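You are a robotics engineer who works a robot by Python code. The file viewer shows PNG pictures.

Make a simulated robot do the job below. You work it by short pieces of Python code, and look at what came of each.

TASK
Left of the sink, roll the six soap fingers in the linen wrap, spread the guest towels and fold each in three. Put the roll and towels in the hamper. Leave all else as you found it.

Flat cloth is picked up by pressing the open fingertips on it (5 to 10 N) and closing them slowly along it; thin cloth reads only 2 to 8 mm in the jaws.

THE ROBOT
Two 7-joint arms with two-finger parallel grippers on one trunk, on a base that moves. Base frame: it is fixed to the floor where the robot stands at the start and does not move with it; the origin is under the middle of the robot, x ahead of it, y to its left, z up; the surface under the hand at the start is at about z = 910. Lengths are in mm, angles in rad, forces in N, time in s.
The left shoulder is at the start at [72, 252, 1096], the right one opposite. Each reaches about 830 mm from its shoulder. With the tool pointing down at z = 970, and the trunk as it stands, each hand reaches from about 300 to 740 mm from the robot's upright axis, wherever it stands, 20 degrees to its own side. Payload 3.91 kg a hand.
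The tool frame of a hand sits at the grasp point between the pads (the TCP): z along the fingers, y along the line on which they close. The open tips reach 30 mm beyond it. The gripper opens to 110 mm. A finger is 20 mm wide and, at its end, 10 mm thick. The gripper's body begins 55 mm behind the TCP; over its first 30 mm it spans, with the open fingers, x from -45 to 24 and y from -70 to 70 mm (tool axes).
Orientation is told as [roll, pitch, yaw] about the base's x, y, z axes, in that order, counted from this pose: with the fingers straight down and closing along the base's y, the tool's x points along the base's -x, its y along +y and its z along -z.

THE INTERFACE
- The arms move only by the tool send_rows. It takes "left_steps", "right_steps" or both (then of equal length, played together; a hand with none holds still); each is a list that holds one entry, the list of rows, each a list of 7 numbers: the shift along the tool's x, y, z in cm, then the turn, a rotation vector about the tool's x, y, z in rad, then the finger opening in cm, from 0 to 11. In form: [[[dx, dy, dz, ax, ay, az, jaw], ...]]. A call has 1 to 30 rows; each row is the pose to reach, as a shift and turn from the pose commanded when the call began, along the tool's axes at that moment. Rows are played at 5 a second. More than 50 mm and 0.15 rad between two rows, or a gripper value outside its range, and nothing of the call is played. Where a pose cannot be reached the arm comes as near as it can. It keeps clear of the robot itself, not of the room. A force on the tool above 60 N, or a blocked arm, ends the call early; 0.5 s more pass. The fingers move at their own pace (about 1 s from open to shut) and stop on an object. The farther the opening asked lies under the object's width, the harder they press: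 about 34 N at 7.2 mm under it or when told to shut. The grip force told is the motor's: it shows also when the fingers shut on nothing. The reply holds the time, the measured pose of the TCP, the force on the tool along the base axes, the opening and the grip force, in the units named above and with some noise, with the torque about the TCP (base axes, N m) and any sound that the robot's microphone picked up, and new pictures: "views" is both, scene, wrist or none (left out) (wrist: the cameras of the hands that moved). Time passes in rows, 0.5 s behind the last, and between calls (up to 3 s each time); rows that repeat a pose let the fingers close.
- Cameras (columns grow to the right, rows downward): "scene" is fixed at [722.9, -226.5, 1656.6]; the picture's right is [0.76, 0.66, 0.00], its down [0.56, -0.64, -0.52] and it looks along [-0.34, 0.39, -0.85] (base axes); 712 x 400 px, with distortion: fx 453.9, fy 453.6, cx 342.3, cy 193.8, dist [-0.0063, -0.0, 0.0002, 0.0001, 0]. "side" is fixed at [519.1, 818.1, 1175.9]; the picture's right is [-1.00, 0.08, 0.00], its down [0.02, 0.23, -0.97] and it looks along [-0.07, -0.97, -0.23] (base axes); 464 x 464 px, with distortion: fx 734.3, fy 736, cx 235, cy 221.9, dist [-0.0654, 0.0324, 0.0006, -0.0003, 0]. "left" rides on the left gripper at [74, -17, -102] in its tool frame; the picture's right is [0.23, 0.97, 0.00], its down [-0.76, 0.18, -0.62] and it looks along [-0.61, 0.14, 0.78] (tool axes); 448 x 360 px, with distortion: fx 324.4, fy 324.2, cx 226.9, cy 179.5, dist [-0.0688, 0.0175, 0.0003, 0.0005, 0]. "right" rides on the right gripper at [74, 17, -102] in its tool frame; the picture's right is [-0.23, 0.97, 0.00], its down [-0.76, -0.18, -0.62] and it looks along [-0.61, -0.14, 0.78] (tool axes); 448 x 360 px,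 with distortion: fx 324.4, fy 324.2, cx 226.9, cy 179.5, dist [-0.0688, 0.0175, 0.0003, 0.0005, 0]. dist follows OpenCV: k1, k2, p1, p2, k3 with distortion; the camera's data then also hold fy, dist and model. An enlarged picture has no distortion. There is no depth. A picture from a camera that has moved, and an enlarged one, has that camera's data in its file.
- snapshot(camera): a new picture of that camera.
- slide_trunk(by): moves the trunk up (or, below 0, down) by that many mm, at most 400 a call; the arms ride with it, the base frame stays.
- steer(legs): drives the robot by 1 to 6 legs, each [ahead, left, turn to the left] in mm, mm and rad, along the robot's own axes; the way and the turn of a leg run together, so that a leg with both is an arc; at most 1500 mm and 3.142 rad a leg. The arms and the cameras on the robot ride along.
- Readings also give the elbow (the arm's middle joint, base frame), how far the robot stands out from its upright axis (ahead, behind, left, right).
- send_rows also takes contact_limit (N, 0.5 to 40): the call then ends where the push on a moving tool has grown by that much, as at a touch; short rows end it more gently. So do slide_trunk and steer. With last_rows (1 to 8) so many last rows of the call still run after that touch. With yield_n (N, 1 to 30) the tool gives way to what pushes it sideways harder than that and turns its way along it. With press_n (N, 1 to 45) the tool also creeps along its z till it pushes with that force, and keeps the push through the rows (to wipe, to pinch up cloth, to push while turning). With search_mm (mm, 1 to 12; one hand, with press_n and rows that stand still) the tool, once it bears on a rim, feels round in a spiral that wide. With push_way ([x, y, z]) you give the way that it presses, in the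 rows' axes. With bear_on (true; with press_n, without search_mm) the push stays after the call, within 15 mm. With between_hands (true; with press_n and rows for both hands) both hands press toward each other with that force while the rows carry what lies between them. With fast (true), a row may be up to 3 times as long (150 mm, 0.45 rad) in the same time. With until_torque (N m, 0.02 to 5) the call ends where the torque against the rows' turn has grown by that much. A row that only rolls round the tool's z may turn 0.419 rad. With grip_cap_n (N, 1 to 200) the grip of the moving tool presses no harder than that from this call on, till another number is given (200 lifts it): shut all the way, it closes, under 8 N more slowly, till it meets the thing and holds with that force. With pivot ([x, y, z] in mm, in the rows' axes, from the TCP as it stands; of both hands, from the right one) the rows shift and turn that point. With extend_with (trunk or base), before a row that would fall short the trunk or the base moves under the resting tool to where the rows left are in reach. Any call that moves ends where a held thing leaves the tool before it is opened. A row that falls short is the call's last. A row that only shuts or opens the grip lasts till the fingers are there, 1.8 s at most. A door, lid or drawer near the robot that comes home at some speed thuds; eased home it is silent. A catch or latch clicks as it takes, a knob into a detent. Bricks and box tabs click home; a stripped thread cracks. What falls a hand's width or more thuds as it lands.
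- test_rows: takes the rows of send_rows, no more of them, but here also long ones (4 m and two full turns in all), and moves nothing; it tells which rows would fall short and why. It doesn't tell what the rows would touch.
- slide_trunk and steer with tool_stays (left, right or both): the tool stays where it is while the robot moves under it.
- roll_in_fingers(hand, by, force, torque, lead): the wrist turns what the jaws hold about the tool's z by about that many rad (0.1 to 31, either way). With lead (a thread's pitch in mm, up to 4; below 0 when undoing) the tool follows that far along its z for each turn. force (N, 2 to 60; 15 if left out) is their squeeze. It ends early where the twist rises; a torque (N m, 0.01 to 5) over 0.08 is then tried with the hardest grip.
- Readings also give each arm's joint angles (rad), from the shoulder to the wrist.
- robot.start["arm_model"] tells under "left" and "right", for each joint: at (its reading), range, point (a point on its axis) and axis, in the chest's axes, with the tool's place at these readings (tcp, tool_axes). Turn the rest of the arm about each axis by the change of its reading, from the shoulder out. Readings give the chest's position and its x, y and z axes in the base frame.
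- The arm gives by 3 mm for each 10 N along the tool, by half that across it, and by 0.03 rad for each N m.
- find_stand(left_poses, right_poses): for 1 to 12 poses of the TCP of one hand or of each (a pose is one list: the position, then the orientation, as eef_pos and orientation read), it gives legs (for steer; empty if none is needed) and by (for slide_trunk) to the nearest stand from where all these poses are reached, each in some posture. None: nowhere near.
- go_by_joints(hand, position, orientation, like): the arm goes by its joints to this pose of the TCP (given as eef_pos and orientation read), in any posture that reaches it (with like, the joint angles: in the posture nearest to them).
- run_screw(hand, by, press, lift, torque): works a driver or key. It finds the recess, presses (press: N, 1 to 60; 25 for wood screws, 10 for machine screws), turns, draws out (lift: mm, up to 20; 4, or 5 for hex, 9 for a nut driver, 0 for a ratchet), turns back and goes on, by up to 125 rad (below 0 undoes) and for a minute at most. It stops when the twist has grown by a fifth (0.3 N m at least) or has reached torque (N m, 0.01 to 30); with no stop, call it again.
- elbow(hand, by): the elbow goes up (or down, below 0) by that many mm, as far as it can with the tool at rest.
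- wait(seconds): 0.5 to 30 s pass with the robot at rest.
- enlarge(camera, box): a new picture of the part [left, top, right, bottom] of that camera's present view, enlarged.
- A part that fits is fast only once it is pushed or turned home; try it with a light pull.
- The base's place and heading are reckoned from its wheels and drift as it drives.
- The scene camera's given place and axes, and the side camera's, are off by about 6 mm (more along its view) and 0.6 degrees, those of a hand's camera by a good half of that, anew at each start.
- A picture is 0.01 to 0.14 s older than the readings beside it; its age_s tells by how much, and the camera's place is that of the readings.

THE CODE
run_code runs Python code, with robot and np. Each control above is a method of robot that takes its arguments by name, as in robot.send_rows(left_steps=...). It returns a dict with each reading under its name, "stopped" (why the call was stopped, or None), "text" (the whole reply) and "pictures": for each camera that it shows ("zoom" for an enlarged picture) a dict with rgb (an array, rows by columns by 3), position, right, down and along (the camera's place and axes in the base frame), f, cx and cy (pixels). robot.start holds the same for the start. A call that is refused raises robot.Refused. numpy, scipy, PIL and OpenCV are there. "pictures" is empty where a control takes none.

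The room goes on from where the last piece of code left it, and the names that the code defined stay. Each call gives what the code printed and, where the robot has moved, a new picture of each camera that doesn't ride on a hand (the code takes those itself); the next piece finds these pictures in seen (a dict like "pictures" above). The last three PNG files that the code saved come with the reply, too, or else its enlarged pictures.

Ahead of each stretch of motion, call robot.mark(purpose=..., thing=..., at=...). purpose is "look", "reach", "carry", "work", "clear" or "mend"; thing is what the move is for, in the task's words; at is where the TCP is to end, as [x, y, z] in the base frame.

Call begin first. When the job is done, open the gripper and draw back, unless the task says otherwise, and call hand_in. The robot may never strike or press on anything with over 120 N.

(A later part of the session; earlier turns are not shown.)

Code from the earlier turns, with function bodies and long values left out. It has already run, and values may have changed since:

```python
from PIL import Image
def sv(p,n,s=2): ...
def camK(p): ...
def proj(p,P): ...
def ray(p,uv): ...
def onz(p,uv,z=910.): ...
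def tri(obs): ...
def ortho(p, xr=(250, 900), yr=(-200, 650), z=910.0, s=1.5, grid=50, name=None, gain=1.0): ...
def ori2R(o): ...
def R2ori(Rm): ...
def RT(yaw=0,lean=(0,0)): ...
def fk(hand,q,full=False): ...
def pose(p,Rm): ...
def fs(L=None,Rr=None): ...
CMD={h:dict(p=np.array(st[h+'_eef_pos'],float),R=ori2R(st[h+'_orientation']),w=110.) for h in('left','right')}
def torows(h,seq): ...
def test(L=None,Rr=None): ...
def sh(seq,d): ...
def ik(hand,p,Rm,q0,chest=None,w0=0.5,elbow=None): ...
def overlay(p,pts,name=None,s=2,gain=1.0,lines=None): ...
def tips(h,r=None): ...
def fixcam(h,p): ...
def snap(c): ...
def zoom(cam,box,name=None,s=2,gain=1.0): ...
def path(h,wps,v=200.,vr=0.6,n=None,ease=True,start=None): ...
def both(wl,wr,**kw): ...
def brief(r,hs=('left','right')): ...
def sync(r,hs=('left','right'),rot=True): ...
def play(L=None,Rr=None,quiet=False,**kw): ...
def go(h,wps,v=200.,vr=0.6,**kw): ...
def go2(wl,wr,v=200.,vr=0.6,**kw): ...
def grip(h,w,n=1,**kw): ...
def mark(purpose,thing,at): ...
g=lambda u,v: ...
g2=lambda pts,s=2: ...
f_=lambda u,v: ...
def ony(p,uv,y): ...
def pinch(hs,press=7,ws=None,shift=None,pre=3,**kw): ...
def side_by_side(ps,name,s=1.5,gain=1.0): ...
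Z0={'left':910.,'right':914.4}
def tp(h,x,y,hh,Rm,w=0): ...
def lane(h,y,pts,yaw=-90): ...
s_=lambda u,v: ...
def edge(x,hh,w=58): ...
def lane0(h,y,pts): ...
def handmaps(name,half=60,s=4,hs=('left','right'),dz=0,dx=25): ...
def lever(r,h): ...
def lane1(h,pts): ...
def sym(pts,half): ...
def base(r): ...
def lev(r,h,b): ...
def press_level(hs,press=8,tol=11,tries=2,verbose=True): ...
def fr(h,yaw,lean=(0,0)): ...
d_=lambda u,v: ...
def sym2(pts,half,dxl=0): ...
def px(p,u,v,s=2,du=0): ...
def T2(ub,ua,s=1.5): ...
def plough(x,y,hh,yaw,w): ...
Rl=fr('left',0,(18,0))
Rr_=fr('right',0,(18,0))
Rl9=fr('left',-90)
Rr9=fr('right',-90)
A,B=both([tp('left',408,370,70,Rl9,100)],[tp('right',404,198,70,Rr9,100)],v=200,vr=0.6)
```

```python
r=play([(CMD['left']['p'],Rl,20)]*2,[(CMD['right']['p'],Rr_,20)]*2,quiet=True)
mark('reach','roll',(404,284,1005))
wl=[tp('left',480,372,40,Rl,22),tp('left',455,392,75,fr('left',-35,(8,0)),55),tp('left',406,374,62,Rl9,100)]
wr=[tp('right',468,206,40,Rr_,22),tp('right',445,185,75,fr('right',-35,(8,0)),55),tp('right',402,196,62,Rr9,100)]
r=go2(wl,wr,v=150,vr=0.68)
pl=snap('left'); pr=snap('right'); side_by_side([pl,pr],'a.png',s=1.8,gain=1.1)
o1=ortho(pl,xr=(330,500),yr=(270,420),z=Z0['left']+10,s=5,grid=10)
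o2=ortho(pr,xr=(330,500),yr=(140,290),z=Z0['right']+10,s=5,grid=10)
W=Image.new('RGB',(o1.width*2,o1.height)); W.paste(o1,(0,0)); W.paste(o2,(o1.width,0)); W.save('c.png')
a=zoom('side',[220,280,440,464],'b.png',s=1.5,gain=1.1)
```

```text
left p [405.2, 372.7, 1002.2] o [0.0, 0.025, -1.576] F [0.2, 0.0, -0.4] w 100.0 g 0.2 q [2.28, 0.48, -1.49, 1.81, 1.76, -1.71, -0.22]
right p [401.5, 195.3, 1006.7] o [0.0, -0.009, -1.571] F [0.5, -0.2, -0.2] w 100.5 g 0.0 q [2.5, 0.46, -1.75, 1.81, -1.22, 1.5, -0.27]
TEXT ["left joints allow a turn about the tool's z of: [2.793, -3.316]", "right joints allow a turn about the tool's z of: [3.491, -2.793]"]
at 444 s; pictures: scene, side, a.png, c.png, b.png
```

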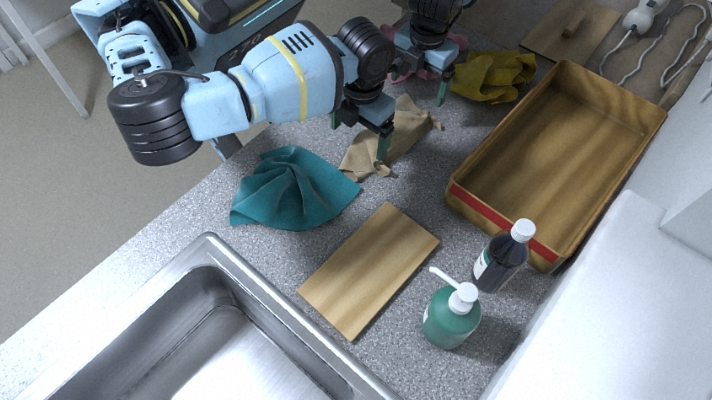

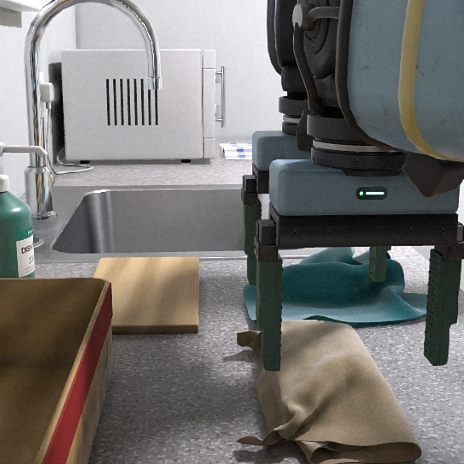

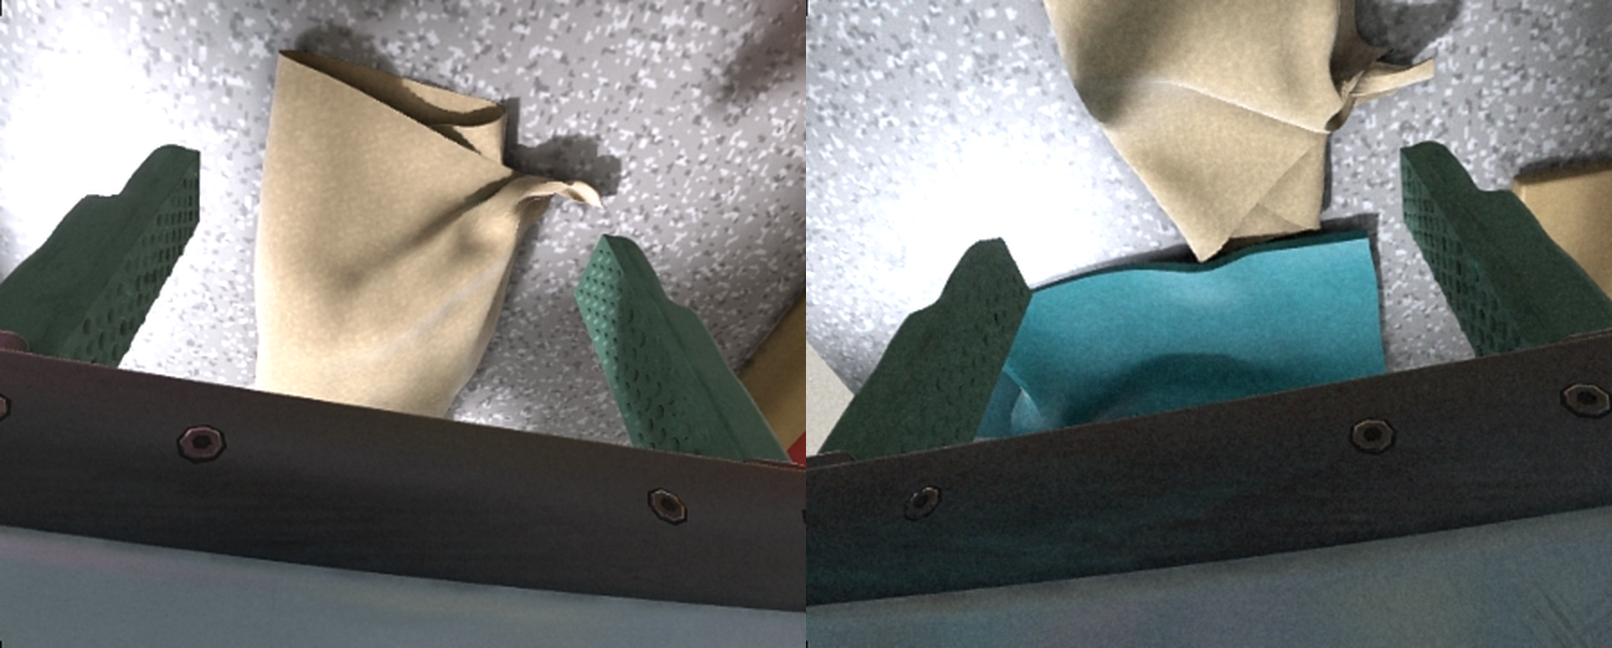

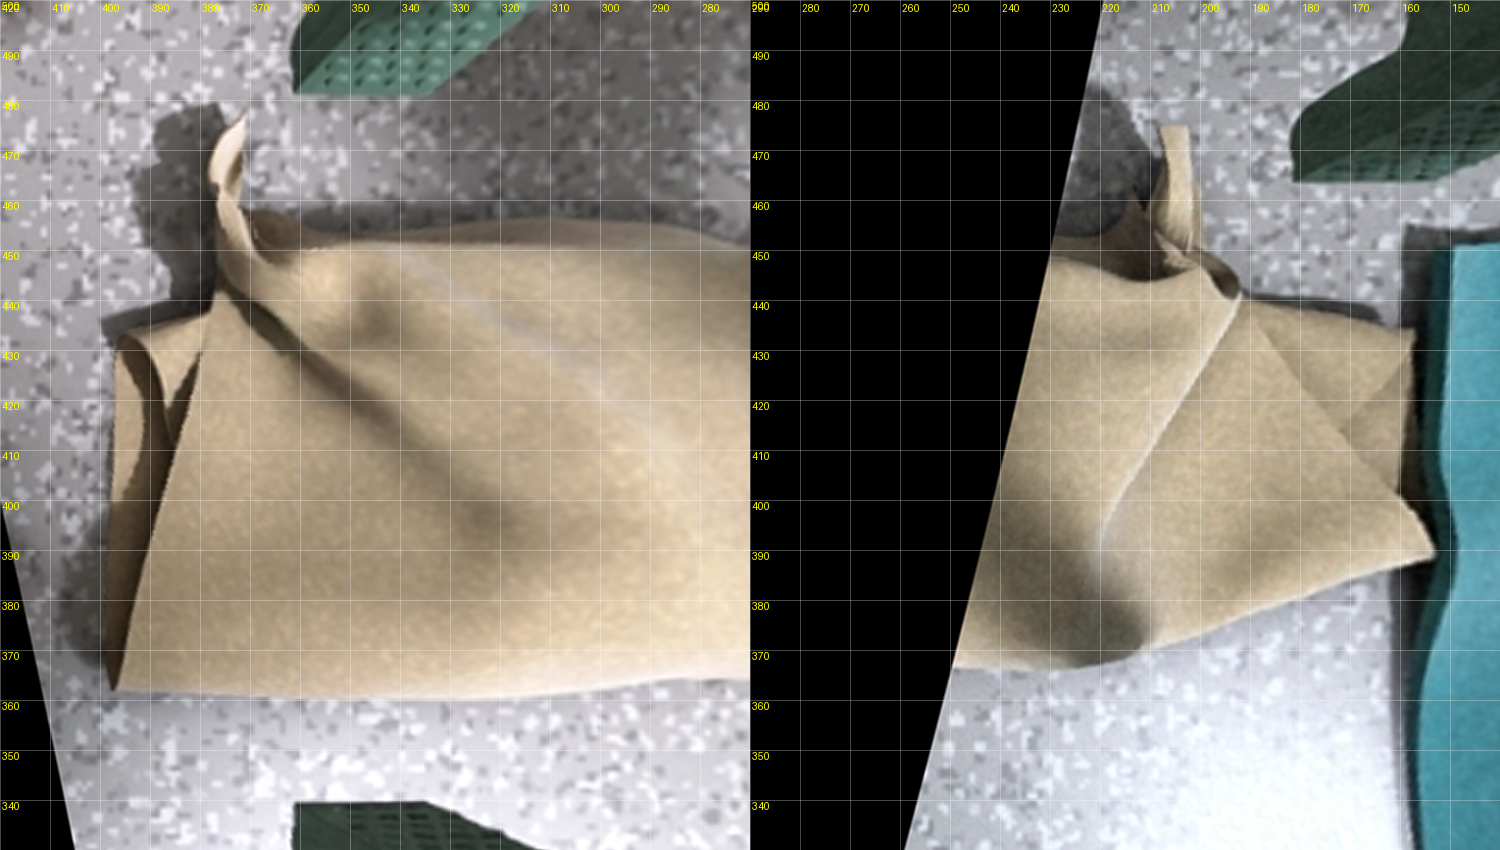

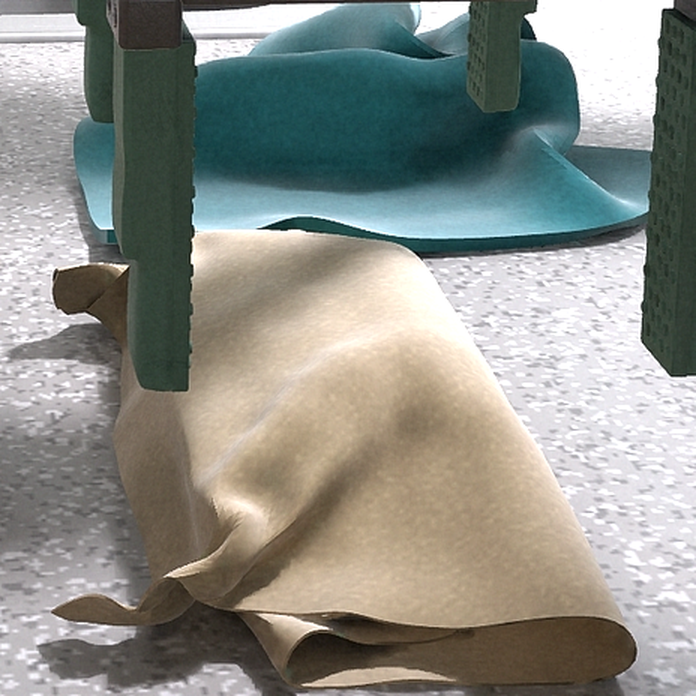

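```python
mark('reach','roll',(404,279,943))
r=go2([tp('left',408,366,25,Rl9,104),tp('left',408,366,1.2,Rl9,104)],[tp('right',411,192,25,Rr9,92),tp('right',411,192,1.0,Rr9,92)],v=80,quiet=True)
print(r['stopped'],r['left_force'],r['right_force'])
if not r['stopped']:
    n=12; L=[];Rr=[]
    for i in range(1,n+1):
        u=i/n
        L.append(tp('left',408-4*min(1,2*u),366,1.2,Rl9,104*(1-u))); Rr.append(tp('right',411-7*min(1,2*u),192,1.0,Rr9,92*(1-u)))
    L+=[L[-1]]; Rr+=[Rr[-1]]
    r=play(L,Rr,grip_cap_n=25)
side_by_side([snap('left'),snap('right')],'a.png',s=1.8,gain=1.1)
a=zoom('side',[220,280,440,464],'b.png',s=1.5,gain=1.1)
b=zoom('scene',[320,80,460,200],'c.png',s=1.5,gain=1.2)
```

```text
None [0.4, 0.1, -0.1] [0.5, -0.3, 0.3]
left p [403.4, 364.8, 944.0] o [0.004, 0.021, -1.576] F [0.8, -0.8, 4.1] w 5.7 g 20.1 q [2.19, 0.47, -1.56, 1.84, 1.66, -1.62, -0.2]
right p [403.0, 191.9, 946.4] o [-0.002, -0.011, -1.573] F [0.5, 0.4, 0.6] w 4.4 g 21.4 q [2.41, 0.47, -1.82, 1.85, -1.33, 1.4, -0.24]
TEXT ["left joints allow a turn about the tool's z of: [2.793, -3.142]", "right joints allow a turn about the tool's z of: [3.665, -2.793]"]
at 451 s; pictures: scene, side, a.png, b.png, c.png
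```

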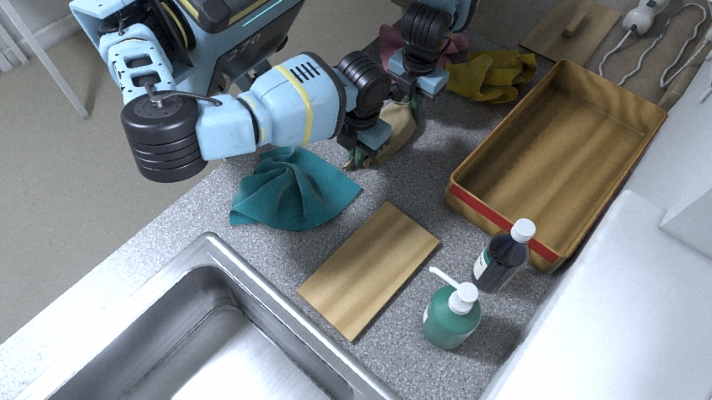

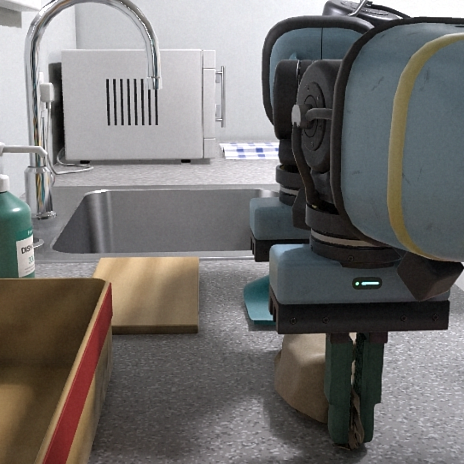

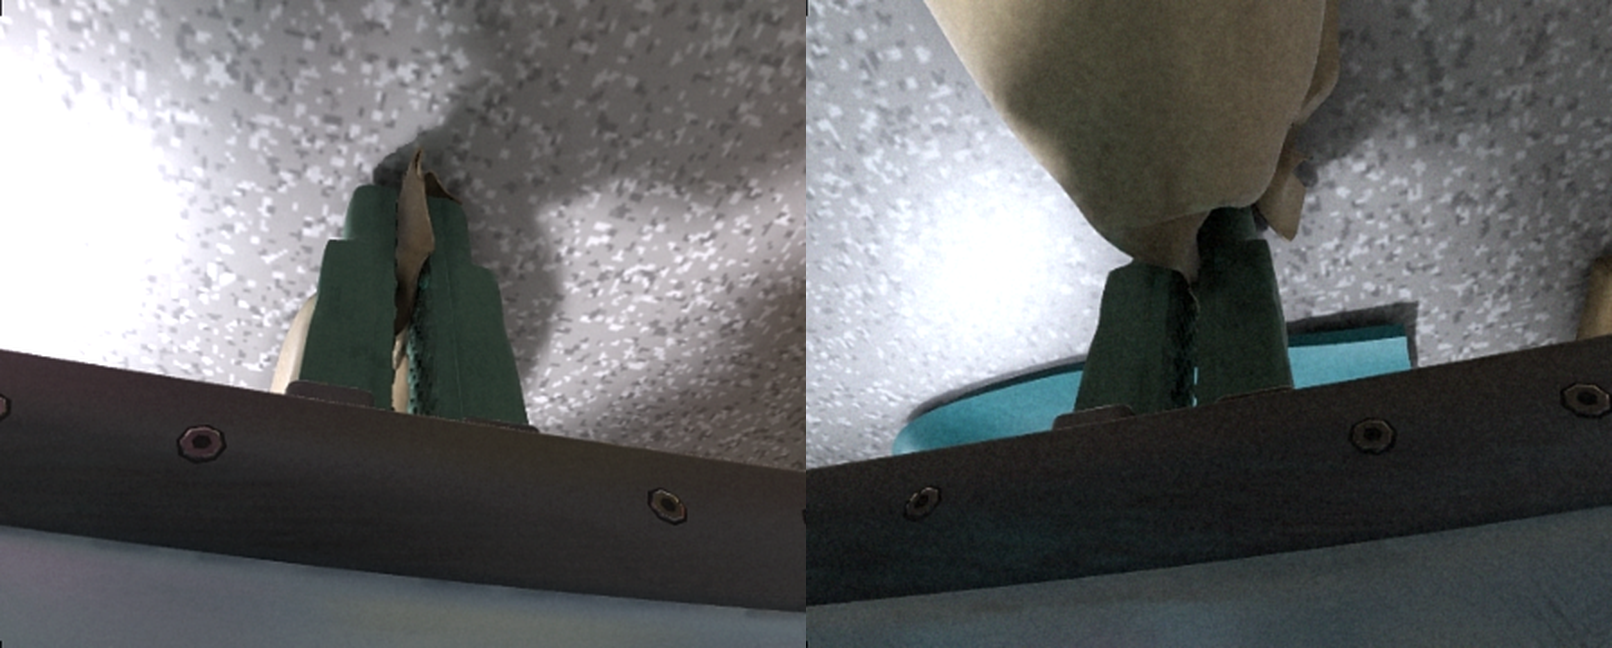

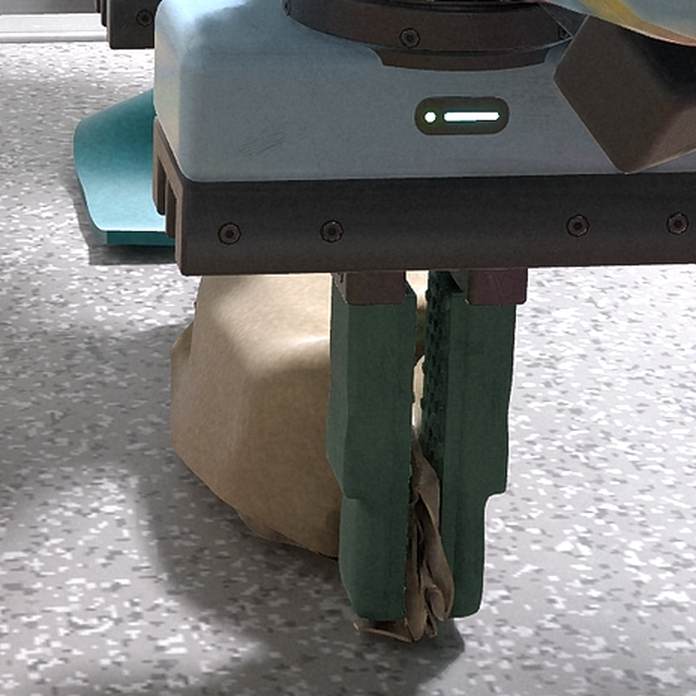

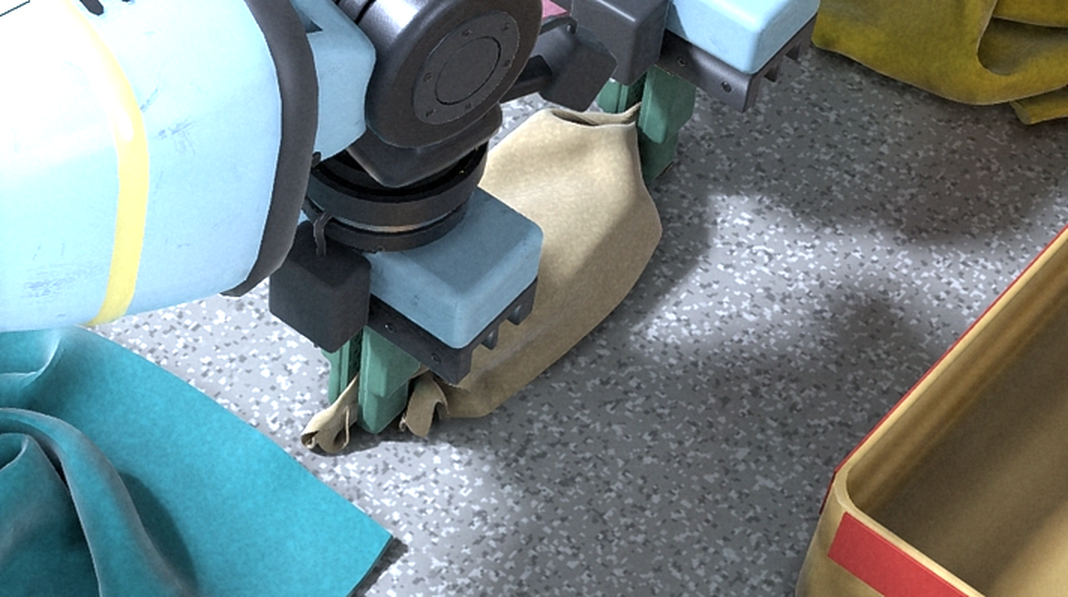

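```python
mark('carry','roll',(408,279,975))
r=go2([tp('left',404,366,18,Rl9),tp('left',407,366,34,Rl9)],[tp('right',404,192,18,Rr9),tp('right',407,192,34,Rr9)],v=35)
side_by_side([snap('left'),snap('right')],'a.png',s=1.8,gain=1.1)
a=zoom('side',[220,280,440,464],'b.png',s=1.5,gain=1.1)
b=zoom('scene',[320,80,460,200],'c.png',s=1.5,gain=1.2)
```

```text
left p [406.6, 364.6, 974.3] o [0.0, 0.023, -1.576] F [0.0, -0.7, -1.6] w 5.5 g 19.5 q [2.23, 0.46, -1.52, 1.81, 1.71, -1.67, -0.21]
right p [407.0, 191.7, 979.3] o [-0.002, -0.011, -1.573] F [0.4, 0.7, -1.0] w 4.3 g 20.6 q [2.45, 0.47, -1.78, 1.82, -1.27, 1.46, -0.27]
TEXT ["left joints allow a turn about the tool's z of: [2.793, -3.491]", "right joints allow a turn about the tool's z of: [3.491, -2.793]"]
at 453 s; pictures: scene, side, a.png, b.png, c.png
```

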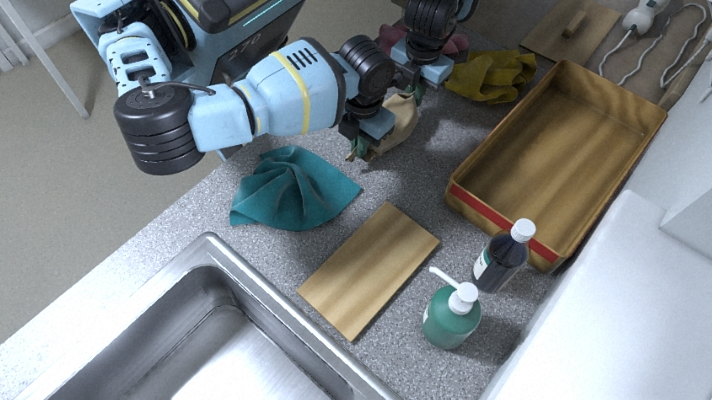

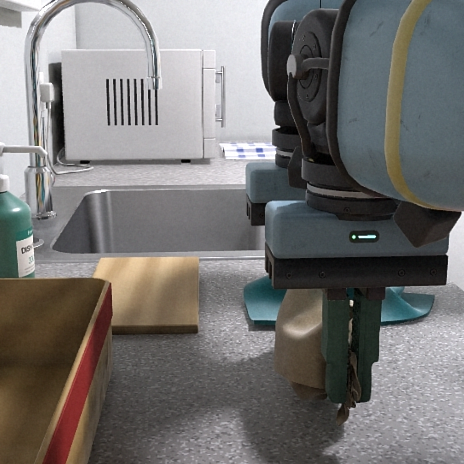

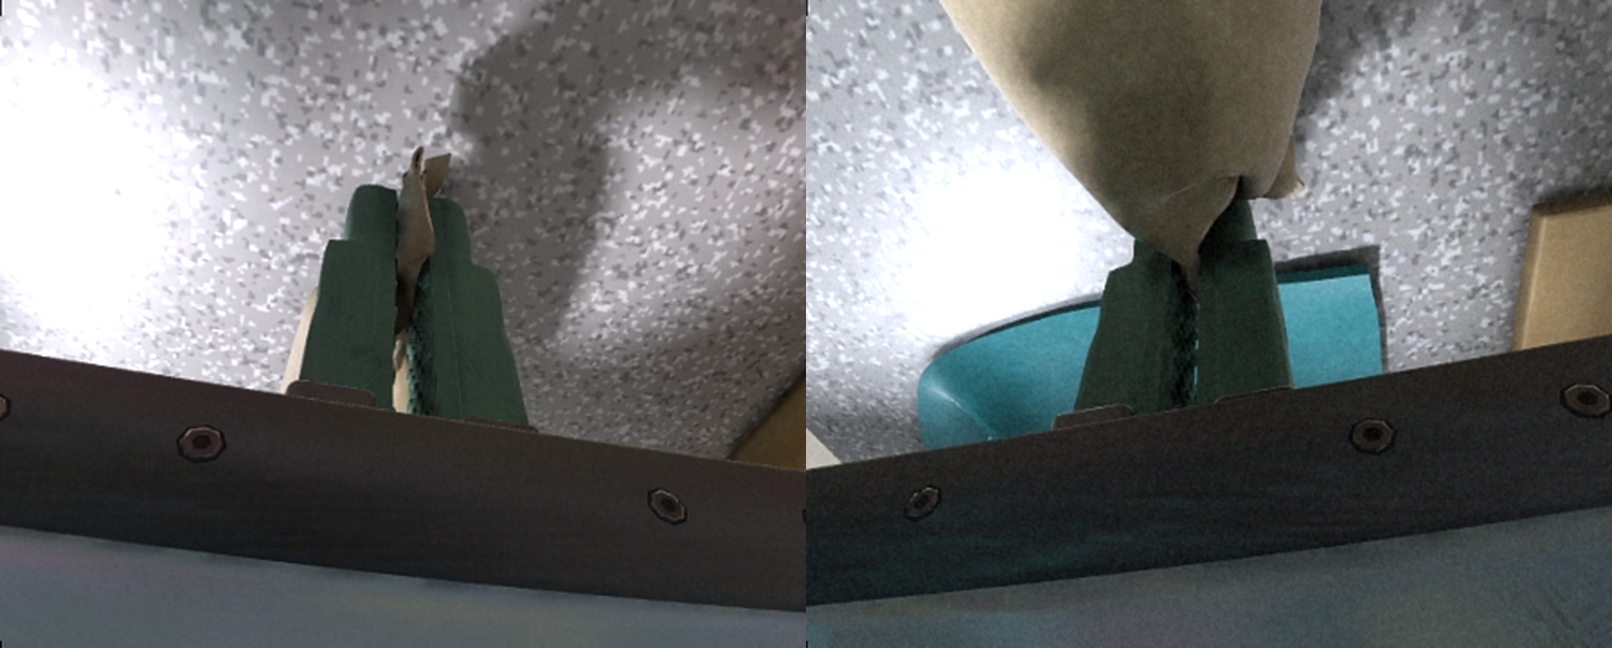

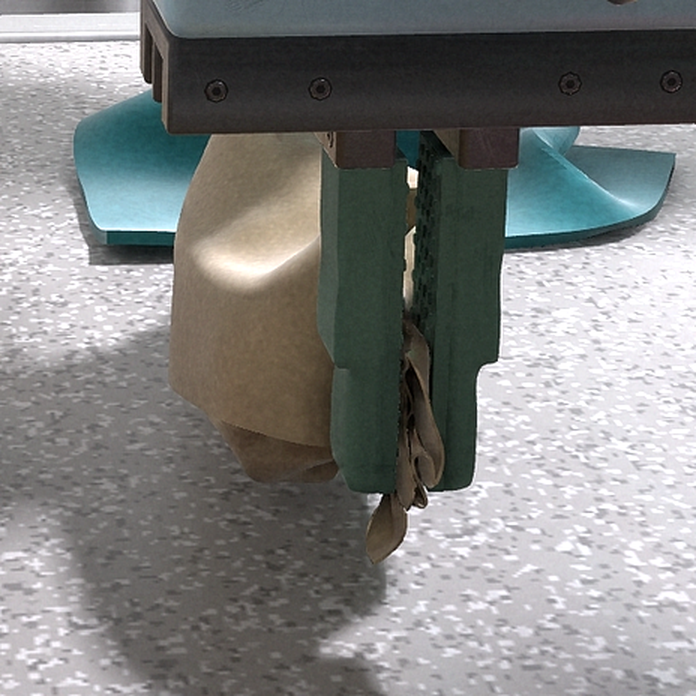

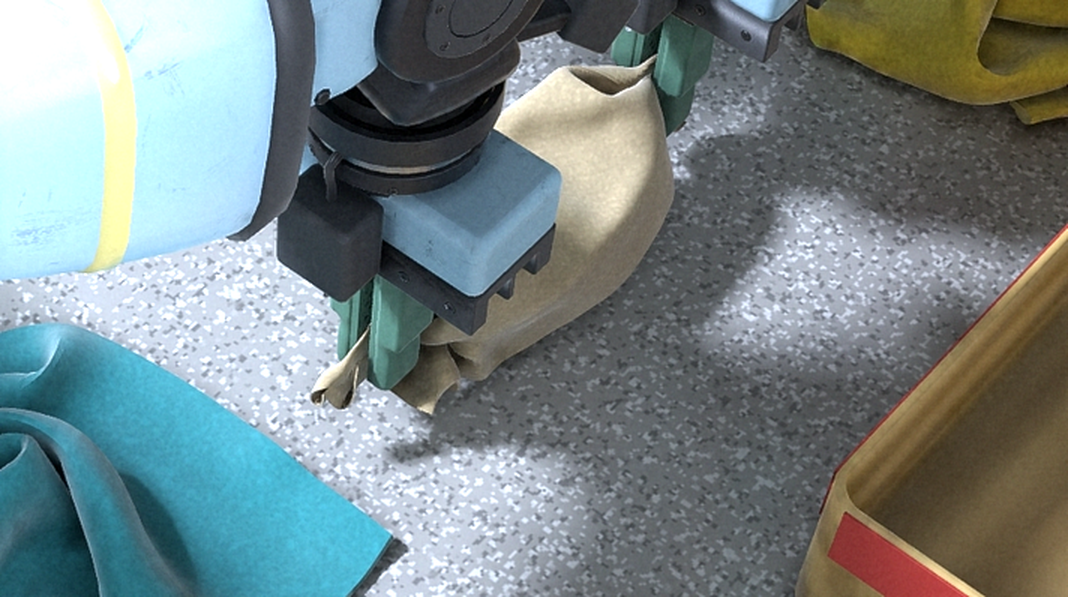

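```python
sc=snap('scene')
o=ortho(sc,xr=(420,820),yr=(-160,320),z=921,s=2.2,grid=20,name='c.png',gain=1.1)
def two(x,y,hh,half=87,w=0): return tp('left',x,y+half,hh,Rl9,w),tp('right',x,y-half,hh,Rr9,w)
pts=[two(470,270,50),two(518,200,55),two(530,90,55),two(560,37,45),two(562,37,12)]
A,B=both([p[0] for p in pts],[p[1] for p in pts],v=120,vr=0.6)
print(len(A),test(A,B))
```

```text
16 left hand would fall short: row 11, 12, 13, 14, 15, 16 (row 11: the arm would meet the robot's body; short by 22.0 mm and 0.0 rad; no clear posture reaches the last pose from here; it does with the base 0.0 mm ahead and -200.0 to the left; with extend_with the robot looks for a place from which the rows are in reach)
at 453 s; pictures: scene, side, c.png
```

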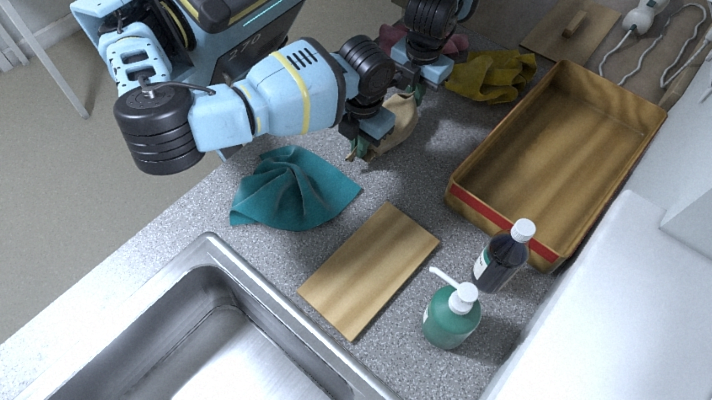

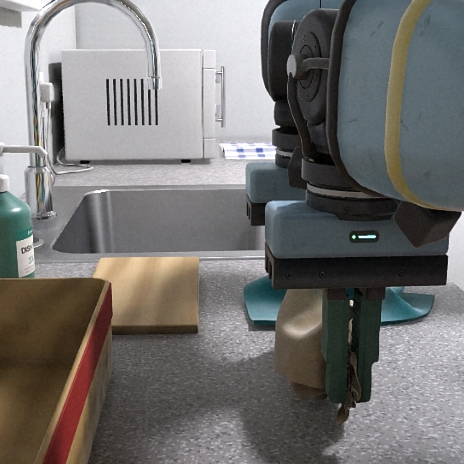

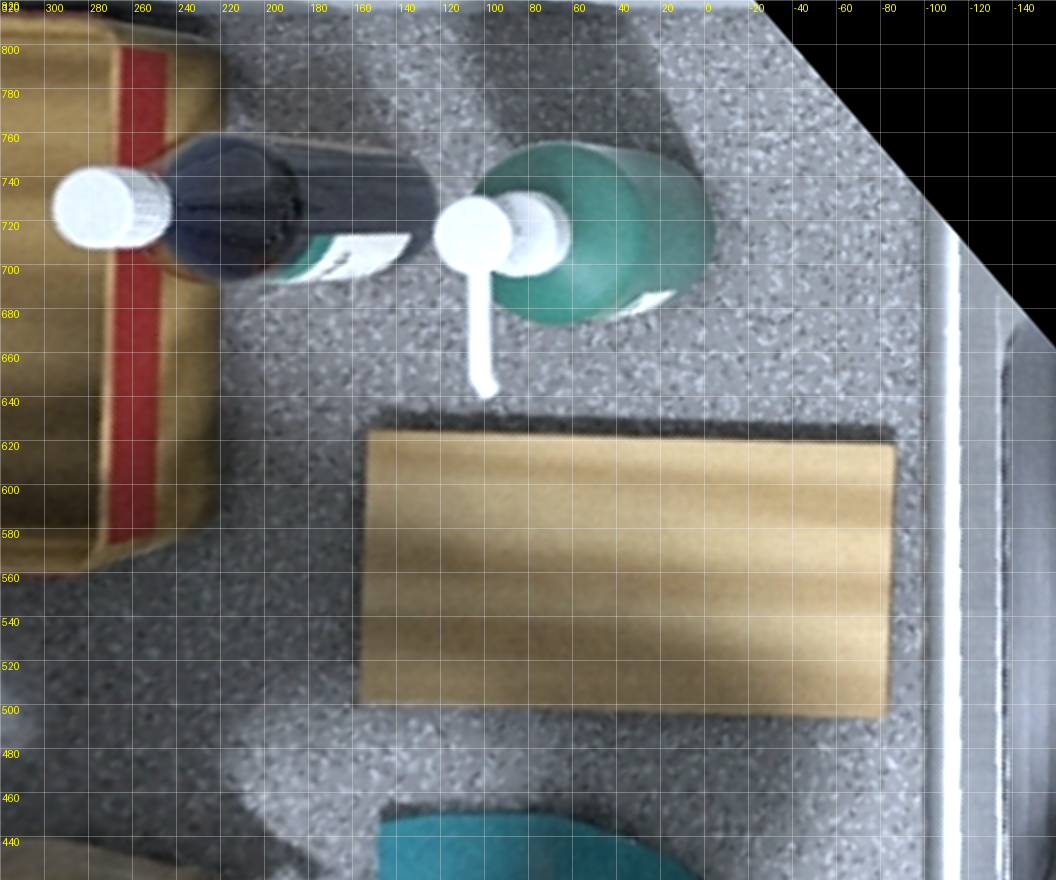

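```python
mark('carry','roll',(560,37,955))
pts=[two(450,279,50),two(526,279,54)]
r=go2([p[0] for p in pts],[p[1] for p in pts],v=110)
print(r['text'].split('\n')[-6:])
r=robot.steer(legs=[[0,-241,0]]); sync(r); brief(r)
print([l for l in r['text'].split('\n') if l.startswith(('robot','stands'))])
a=zoom('side',[60,220,330,420],'b.png',s=1.5,gain=1.1)
side_by_side([snap('left'),snap('right')],'a.png',s=1.8,gain=1.1)
```

```text
left p [525.7, 364.2, 994.7] o [0.003, 0.021, -1.576] F [0.1, -1.0, -1.3] w 5.5 g 19.7 q [2.24, 0.28, -1.53, 1.24, 1.66, -1.71, -0.6]
right p [525.9, 191.4, 998.4] o [-0.002, -0.005, -1.572] F [0.7, 1.0, -1.0] w 4.3 g 21.2 q [2.39, 0.29, -1.78, 1.25, -1.27, 1.56, -0.64]
TEXT ["left joints allow a turn about the tool's z of: [2.269, -3.665]", "right joints allow a turn about the tool's z of: [3.84, -2.269]"]
["right joints allow a turn about the tool's z of: [3.84, -2.269]", 'trunk travel left (down, up): [-358.0, 156.0]', 'robot x, y, heading: [-67.1, 282.4, -0.004]', 'stands out: [650.0, 300.0, 380.0, 390.0]', 'chest position: [-12.2, 282.2, 1104.9]', 'chest axes: [[0.8649, -0.0007, -0.502], [0.0008, 1.0, 0.0], [0.502, -0.0004, 0.8649]]']
left p [524.7, 117.2, 994.4] o [0.004, 0.023, -1.575] F [0.3, -1.2, -1.4] w 5.5 g 19.8 q [2.24, 0.28, -1.53, 1.25, 1.66, -1.71, -0.6]
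right p [525.2, -55.4, 998.8] o [-0.002, -0.005, -1.571] F [0.5, 0.7, -1.0] w 4.3 g 21.1 q [2.4, 0.29, -1.77, 1.25, -1.26, 1.56, -0.64]
['robot x, y, heading: [-66.8, 31.6, 0.003]', 'stands out: [650.0, 300.0, 380.0, 390.0]']
at 472 s; pictures: scene, side, b.png, a.png
```

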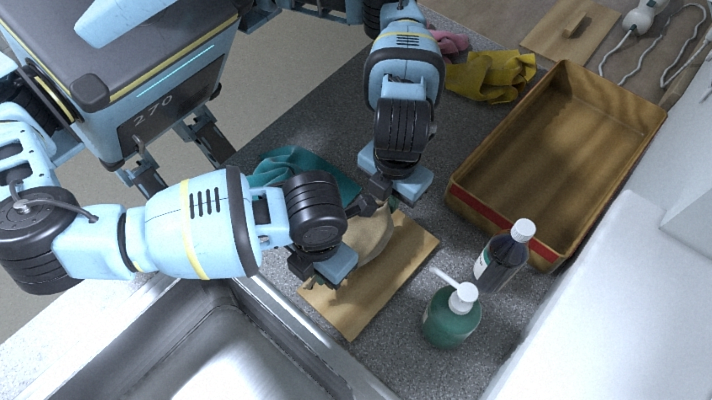

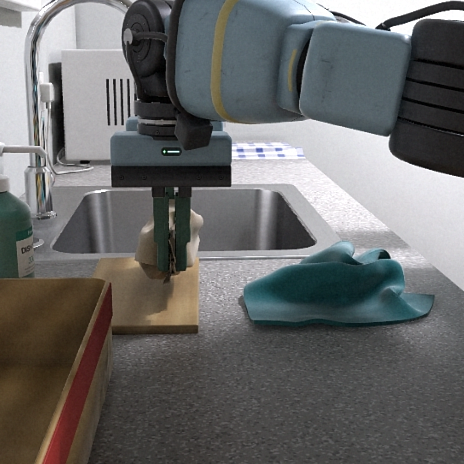

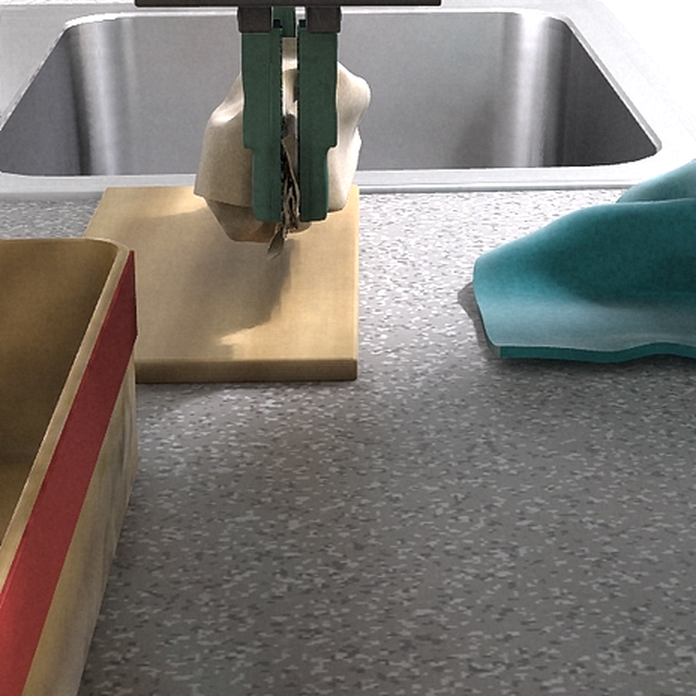

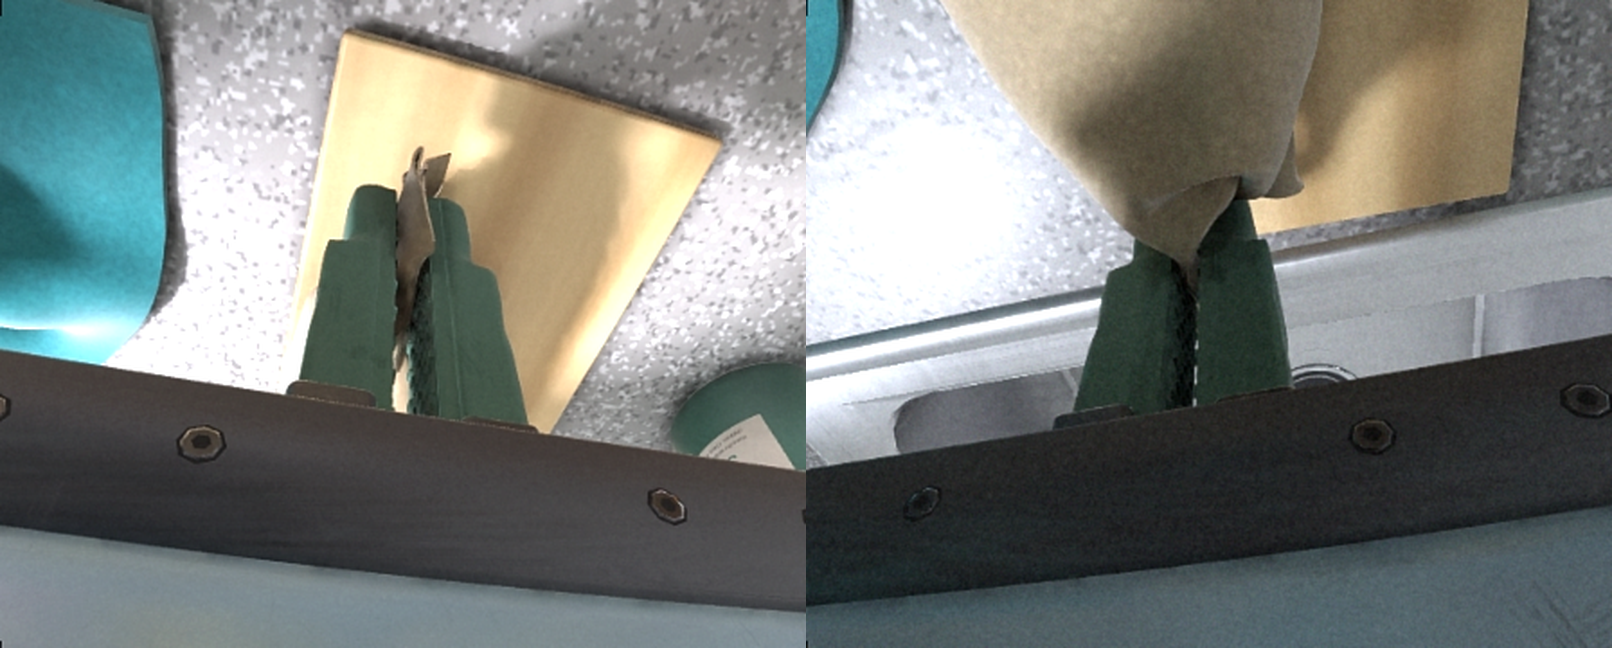

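```python
pl=snap('left'); pr=snap('right')
print(onz(pl,[px(pl,345,35,1.8)[1],px(pl,721,143,1.8)[1]],919.6).round(1))
print(onz(pr,[px(pr,1508,191,1.8,806)[1]],924).round(1))
```

```text
[[500.6 153.  919.6]
 [621.6 149.1 919.6]]
[[620.6 -87.7 924. ]]
at 472 s; pictures: none, as the robot has not moved
```

```python
def two(x,y,hh,half=86.5,w=0): return tp('left',x,y+half,hh,Rl9,w),tp('right',x,y-half,hh,Rr9,w)
pts=[two(531,33,38),two(538,33,27),two(550,33,18),two(560,33,13.5)]
r=go2([p[0] for p in pts],[p[1] for p in pts],v=40)
a=zoom('side',[90,220,260,360],'b.png',s=1.5,gain=1.1)
b=zoom('scene',[290,190,450,340],'c.png',s=1.5,gain=1.1)
```

```text
left p [559.4, 119.2, 954.6] o [0.004, 0.019, -1.574] F [-0.6, -0.4, 2.8] w 5.5 g 19.2 q [2.17, 0.21, -1.55, 1.06, 1.6, -1.66, -0.72]
right p [559.9, -52.6, 958.2] o [-0.002, -0.005, -1.572] F [0.2, 0.0, 0.0] w 4.3 g 21.0 q [2.3, 0.21, -1.79, 1.06, -1.31, 1.52, -0.75]
TEXT ["left joints allow a turn about the tool's z of: [2.269, -3.665]", "right joints allow a turn about the tool's z of: [3.84, -2.269]"]
at 474 s; pictures: scene, side, b.png, c.png
```

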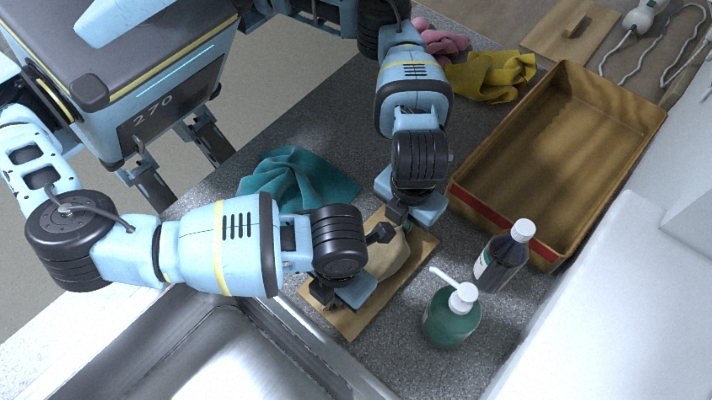

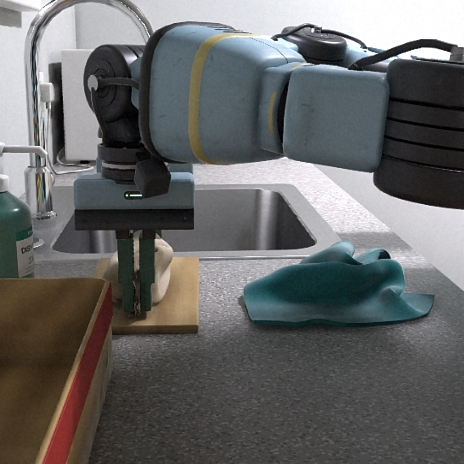

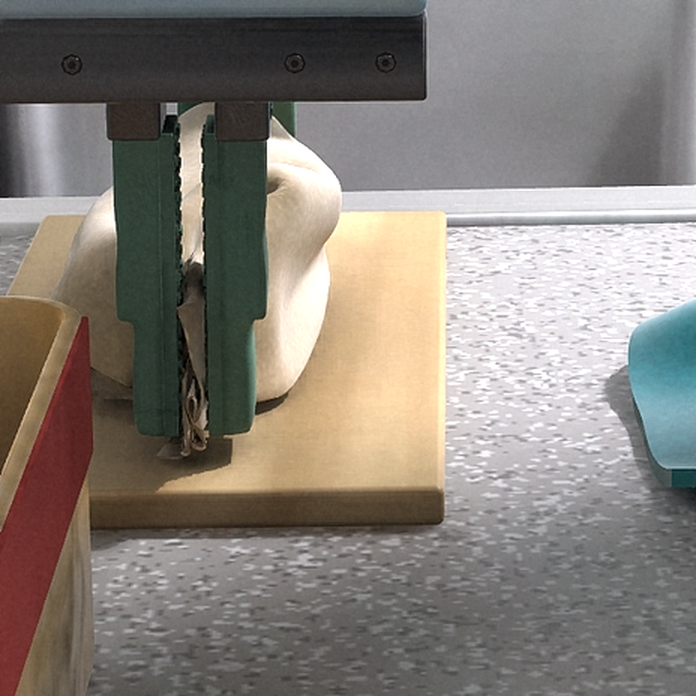

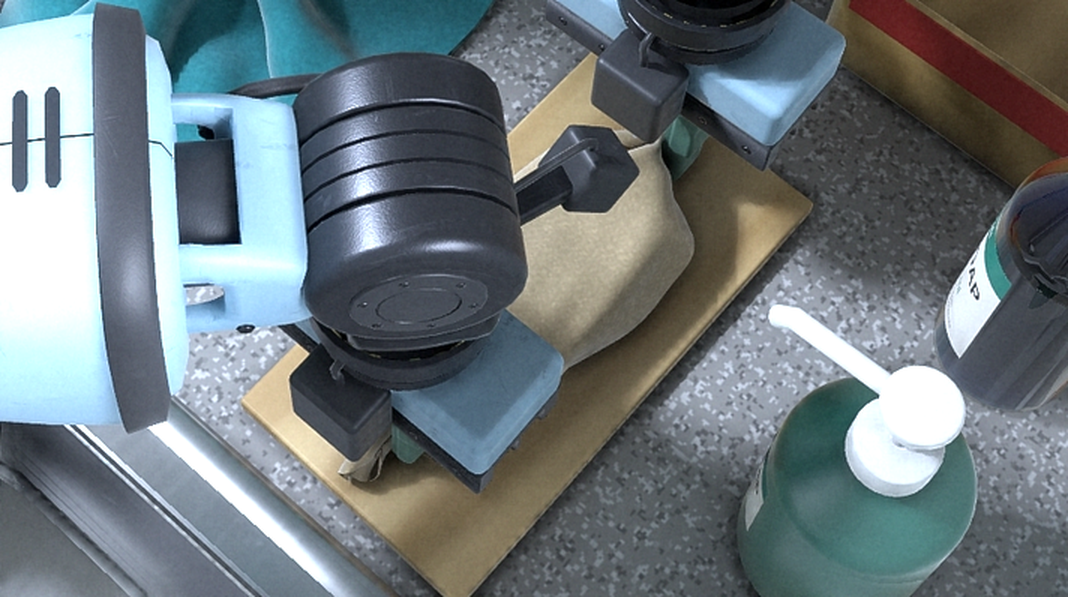

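```python
a=zoom('side',[230,200,450,350],'b.png',s=1.5,gain=1.3)
b=zoom('scene',[215,130,375,240],'c.png',s=1.5,gain=1.4)
ov=ortho(sc,xr=(190,500),yr=(-130,200),z=914,s=3,grid=20,name='a.png',gain=1.4)
```

```text
at 474 s; pictures: b.png, c.png, a.png
```

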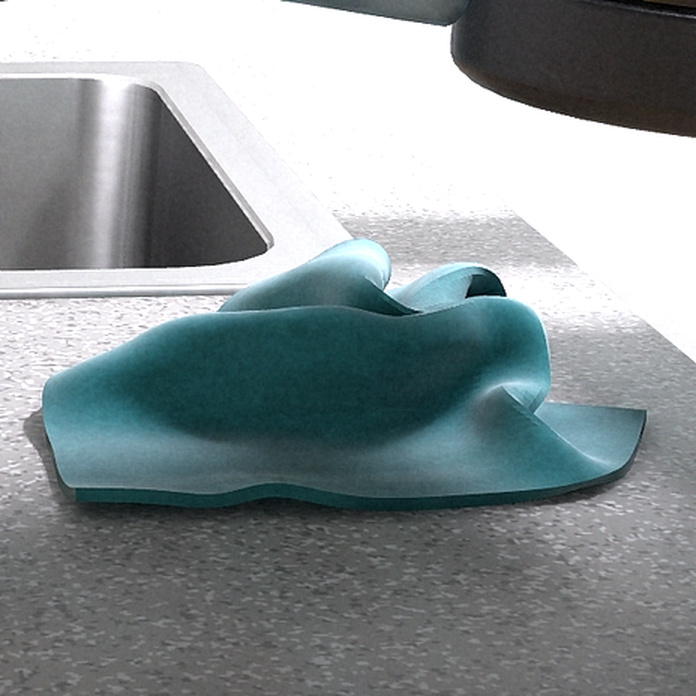

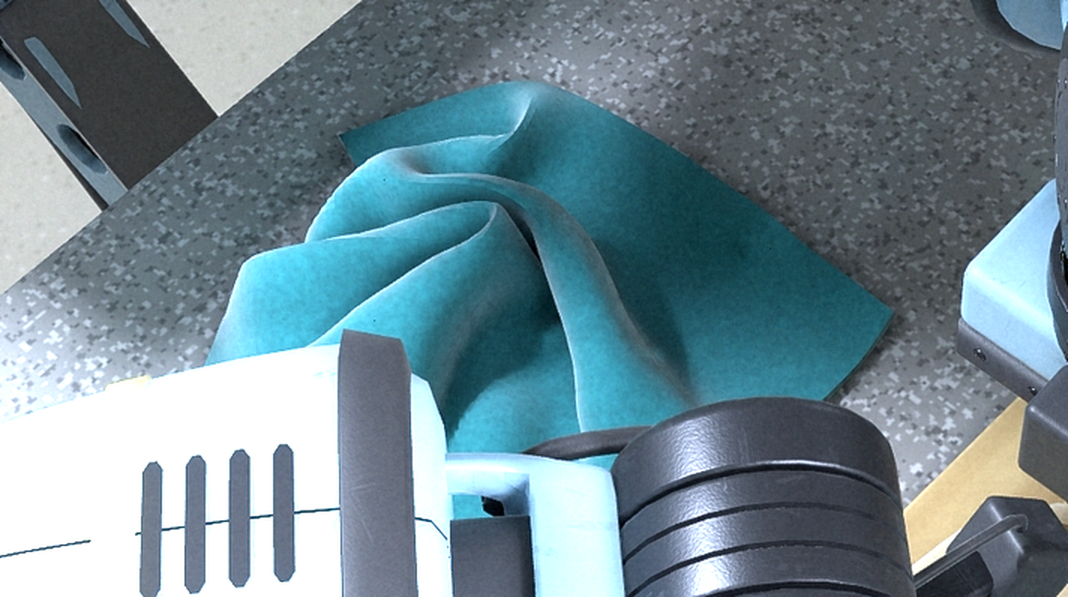

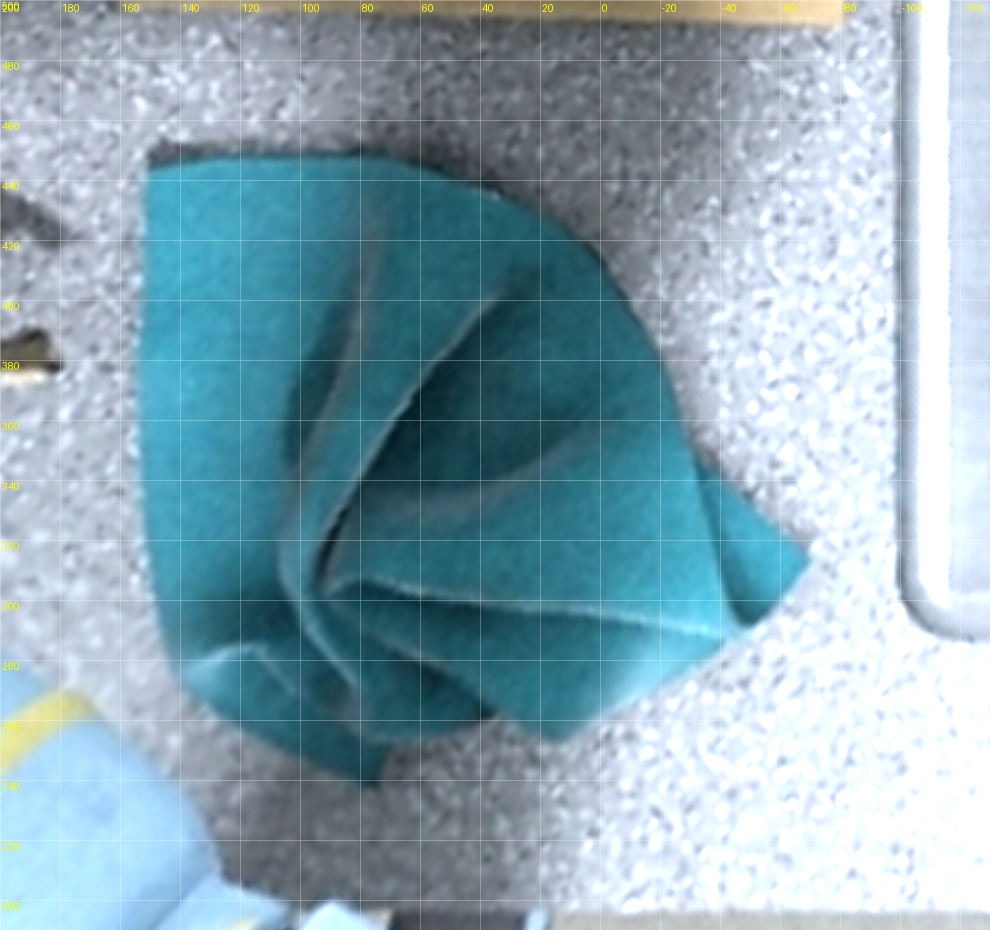

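```python
RlA=fr('left',-88); RrB=fr('right',-26)
wl=[tp('left',560,124,45,Rl9,34),tp('left',545,128,95,Rl9,38),tp('left',470,138,95,RlA,40),tp('left',417,137,45,RlA,40)]
wr=[tp('right',560,-57,45,Rr9,34),tp('right',535,-57,105,fr('right',-85),38),tp('right',330,-20,125,fr('right',-50),40),tp('right',268,70,105,RrB,40),tp('right',258,96,50,RrB,40)]
A,B=both(wl,wr,v=200,vr=0.6)
print(len(A),test(A,B))
```

```text
15 every row is in reach
at 474 s; pictures: scene, side
```

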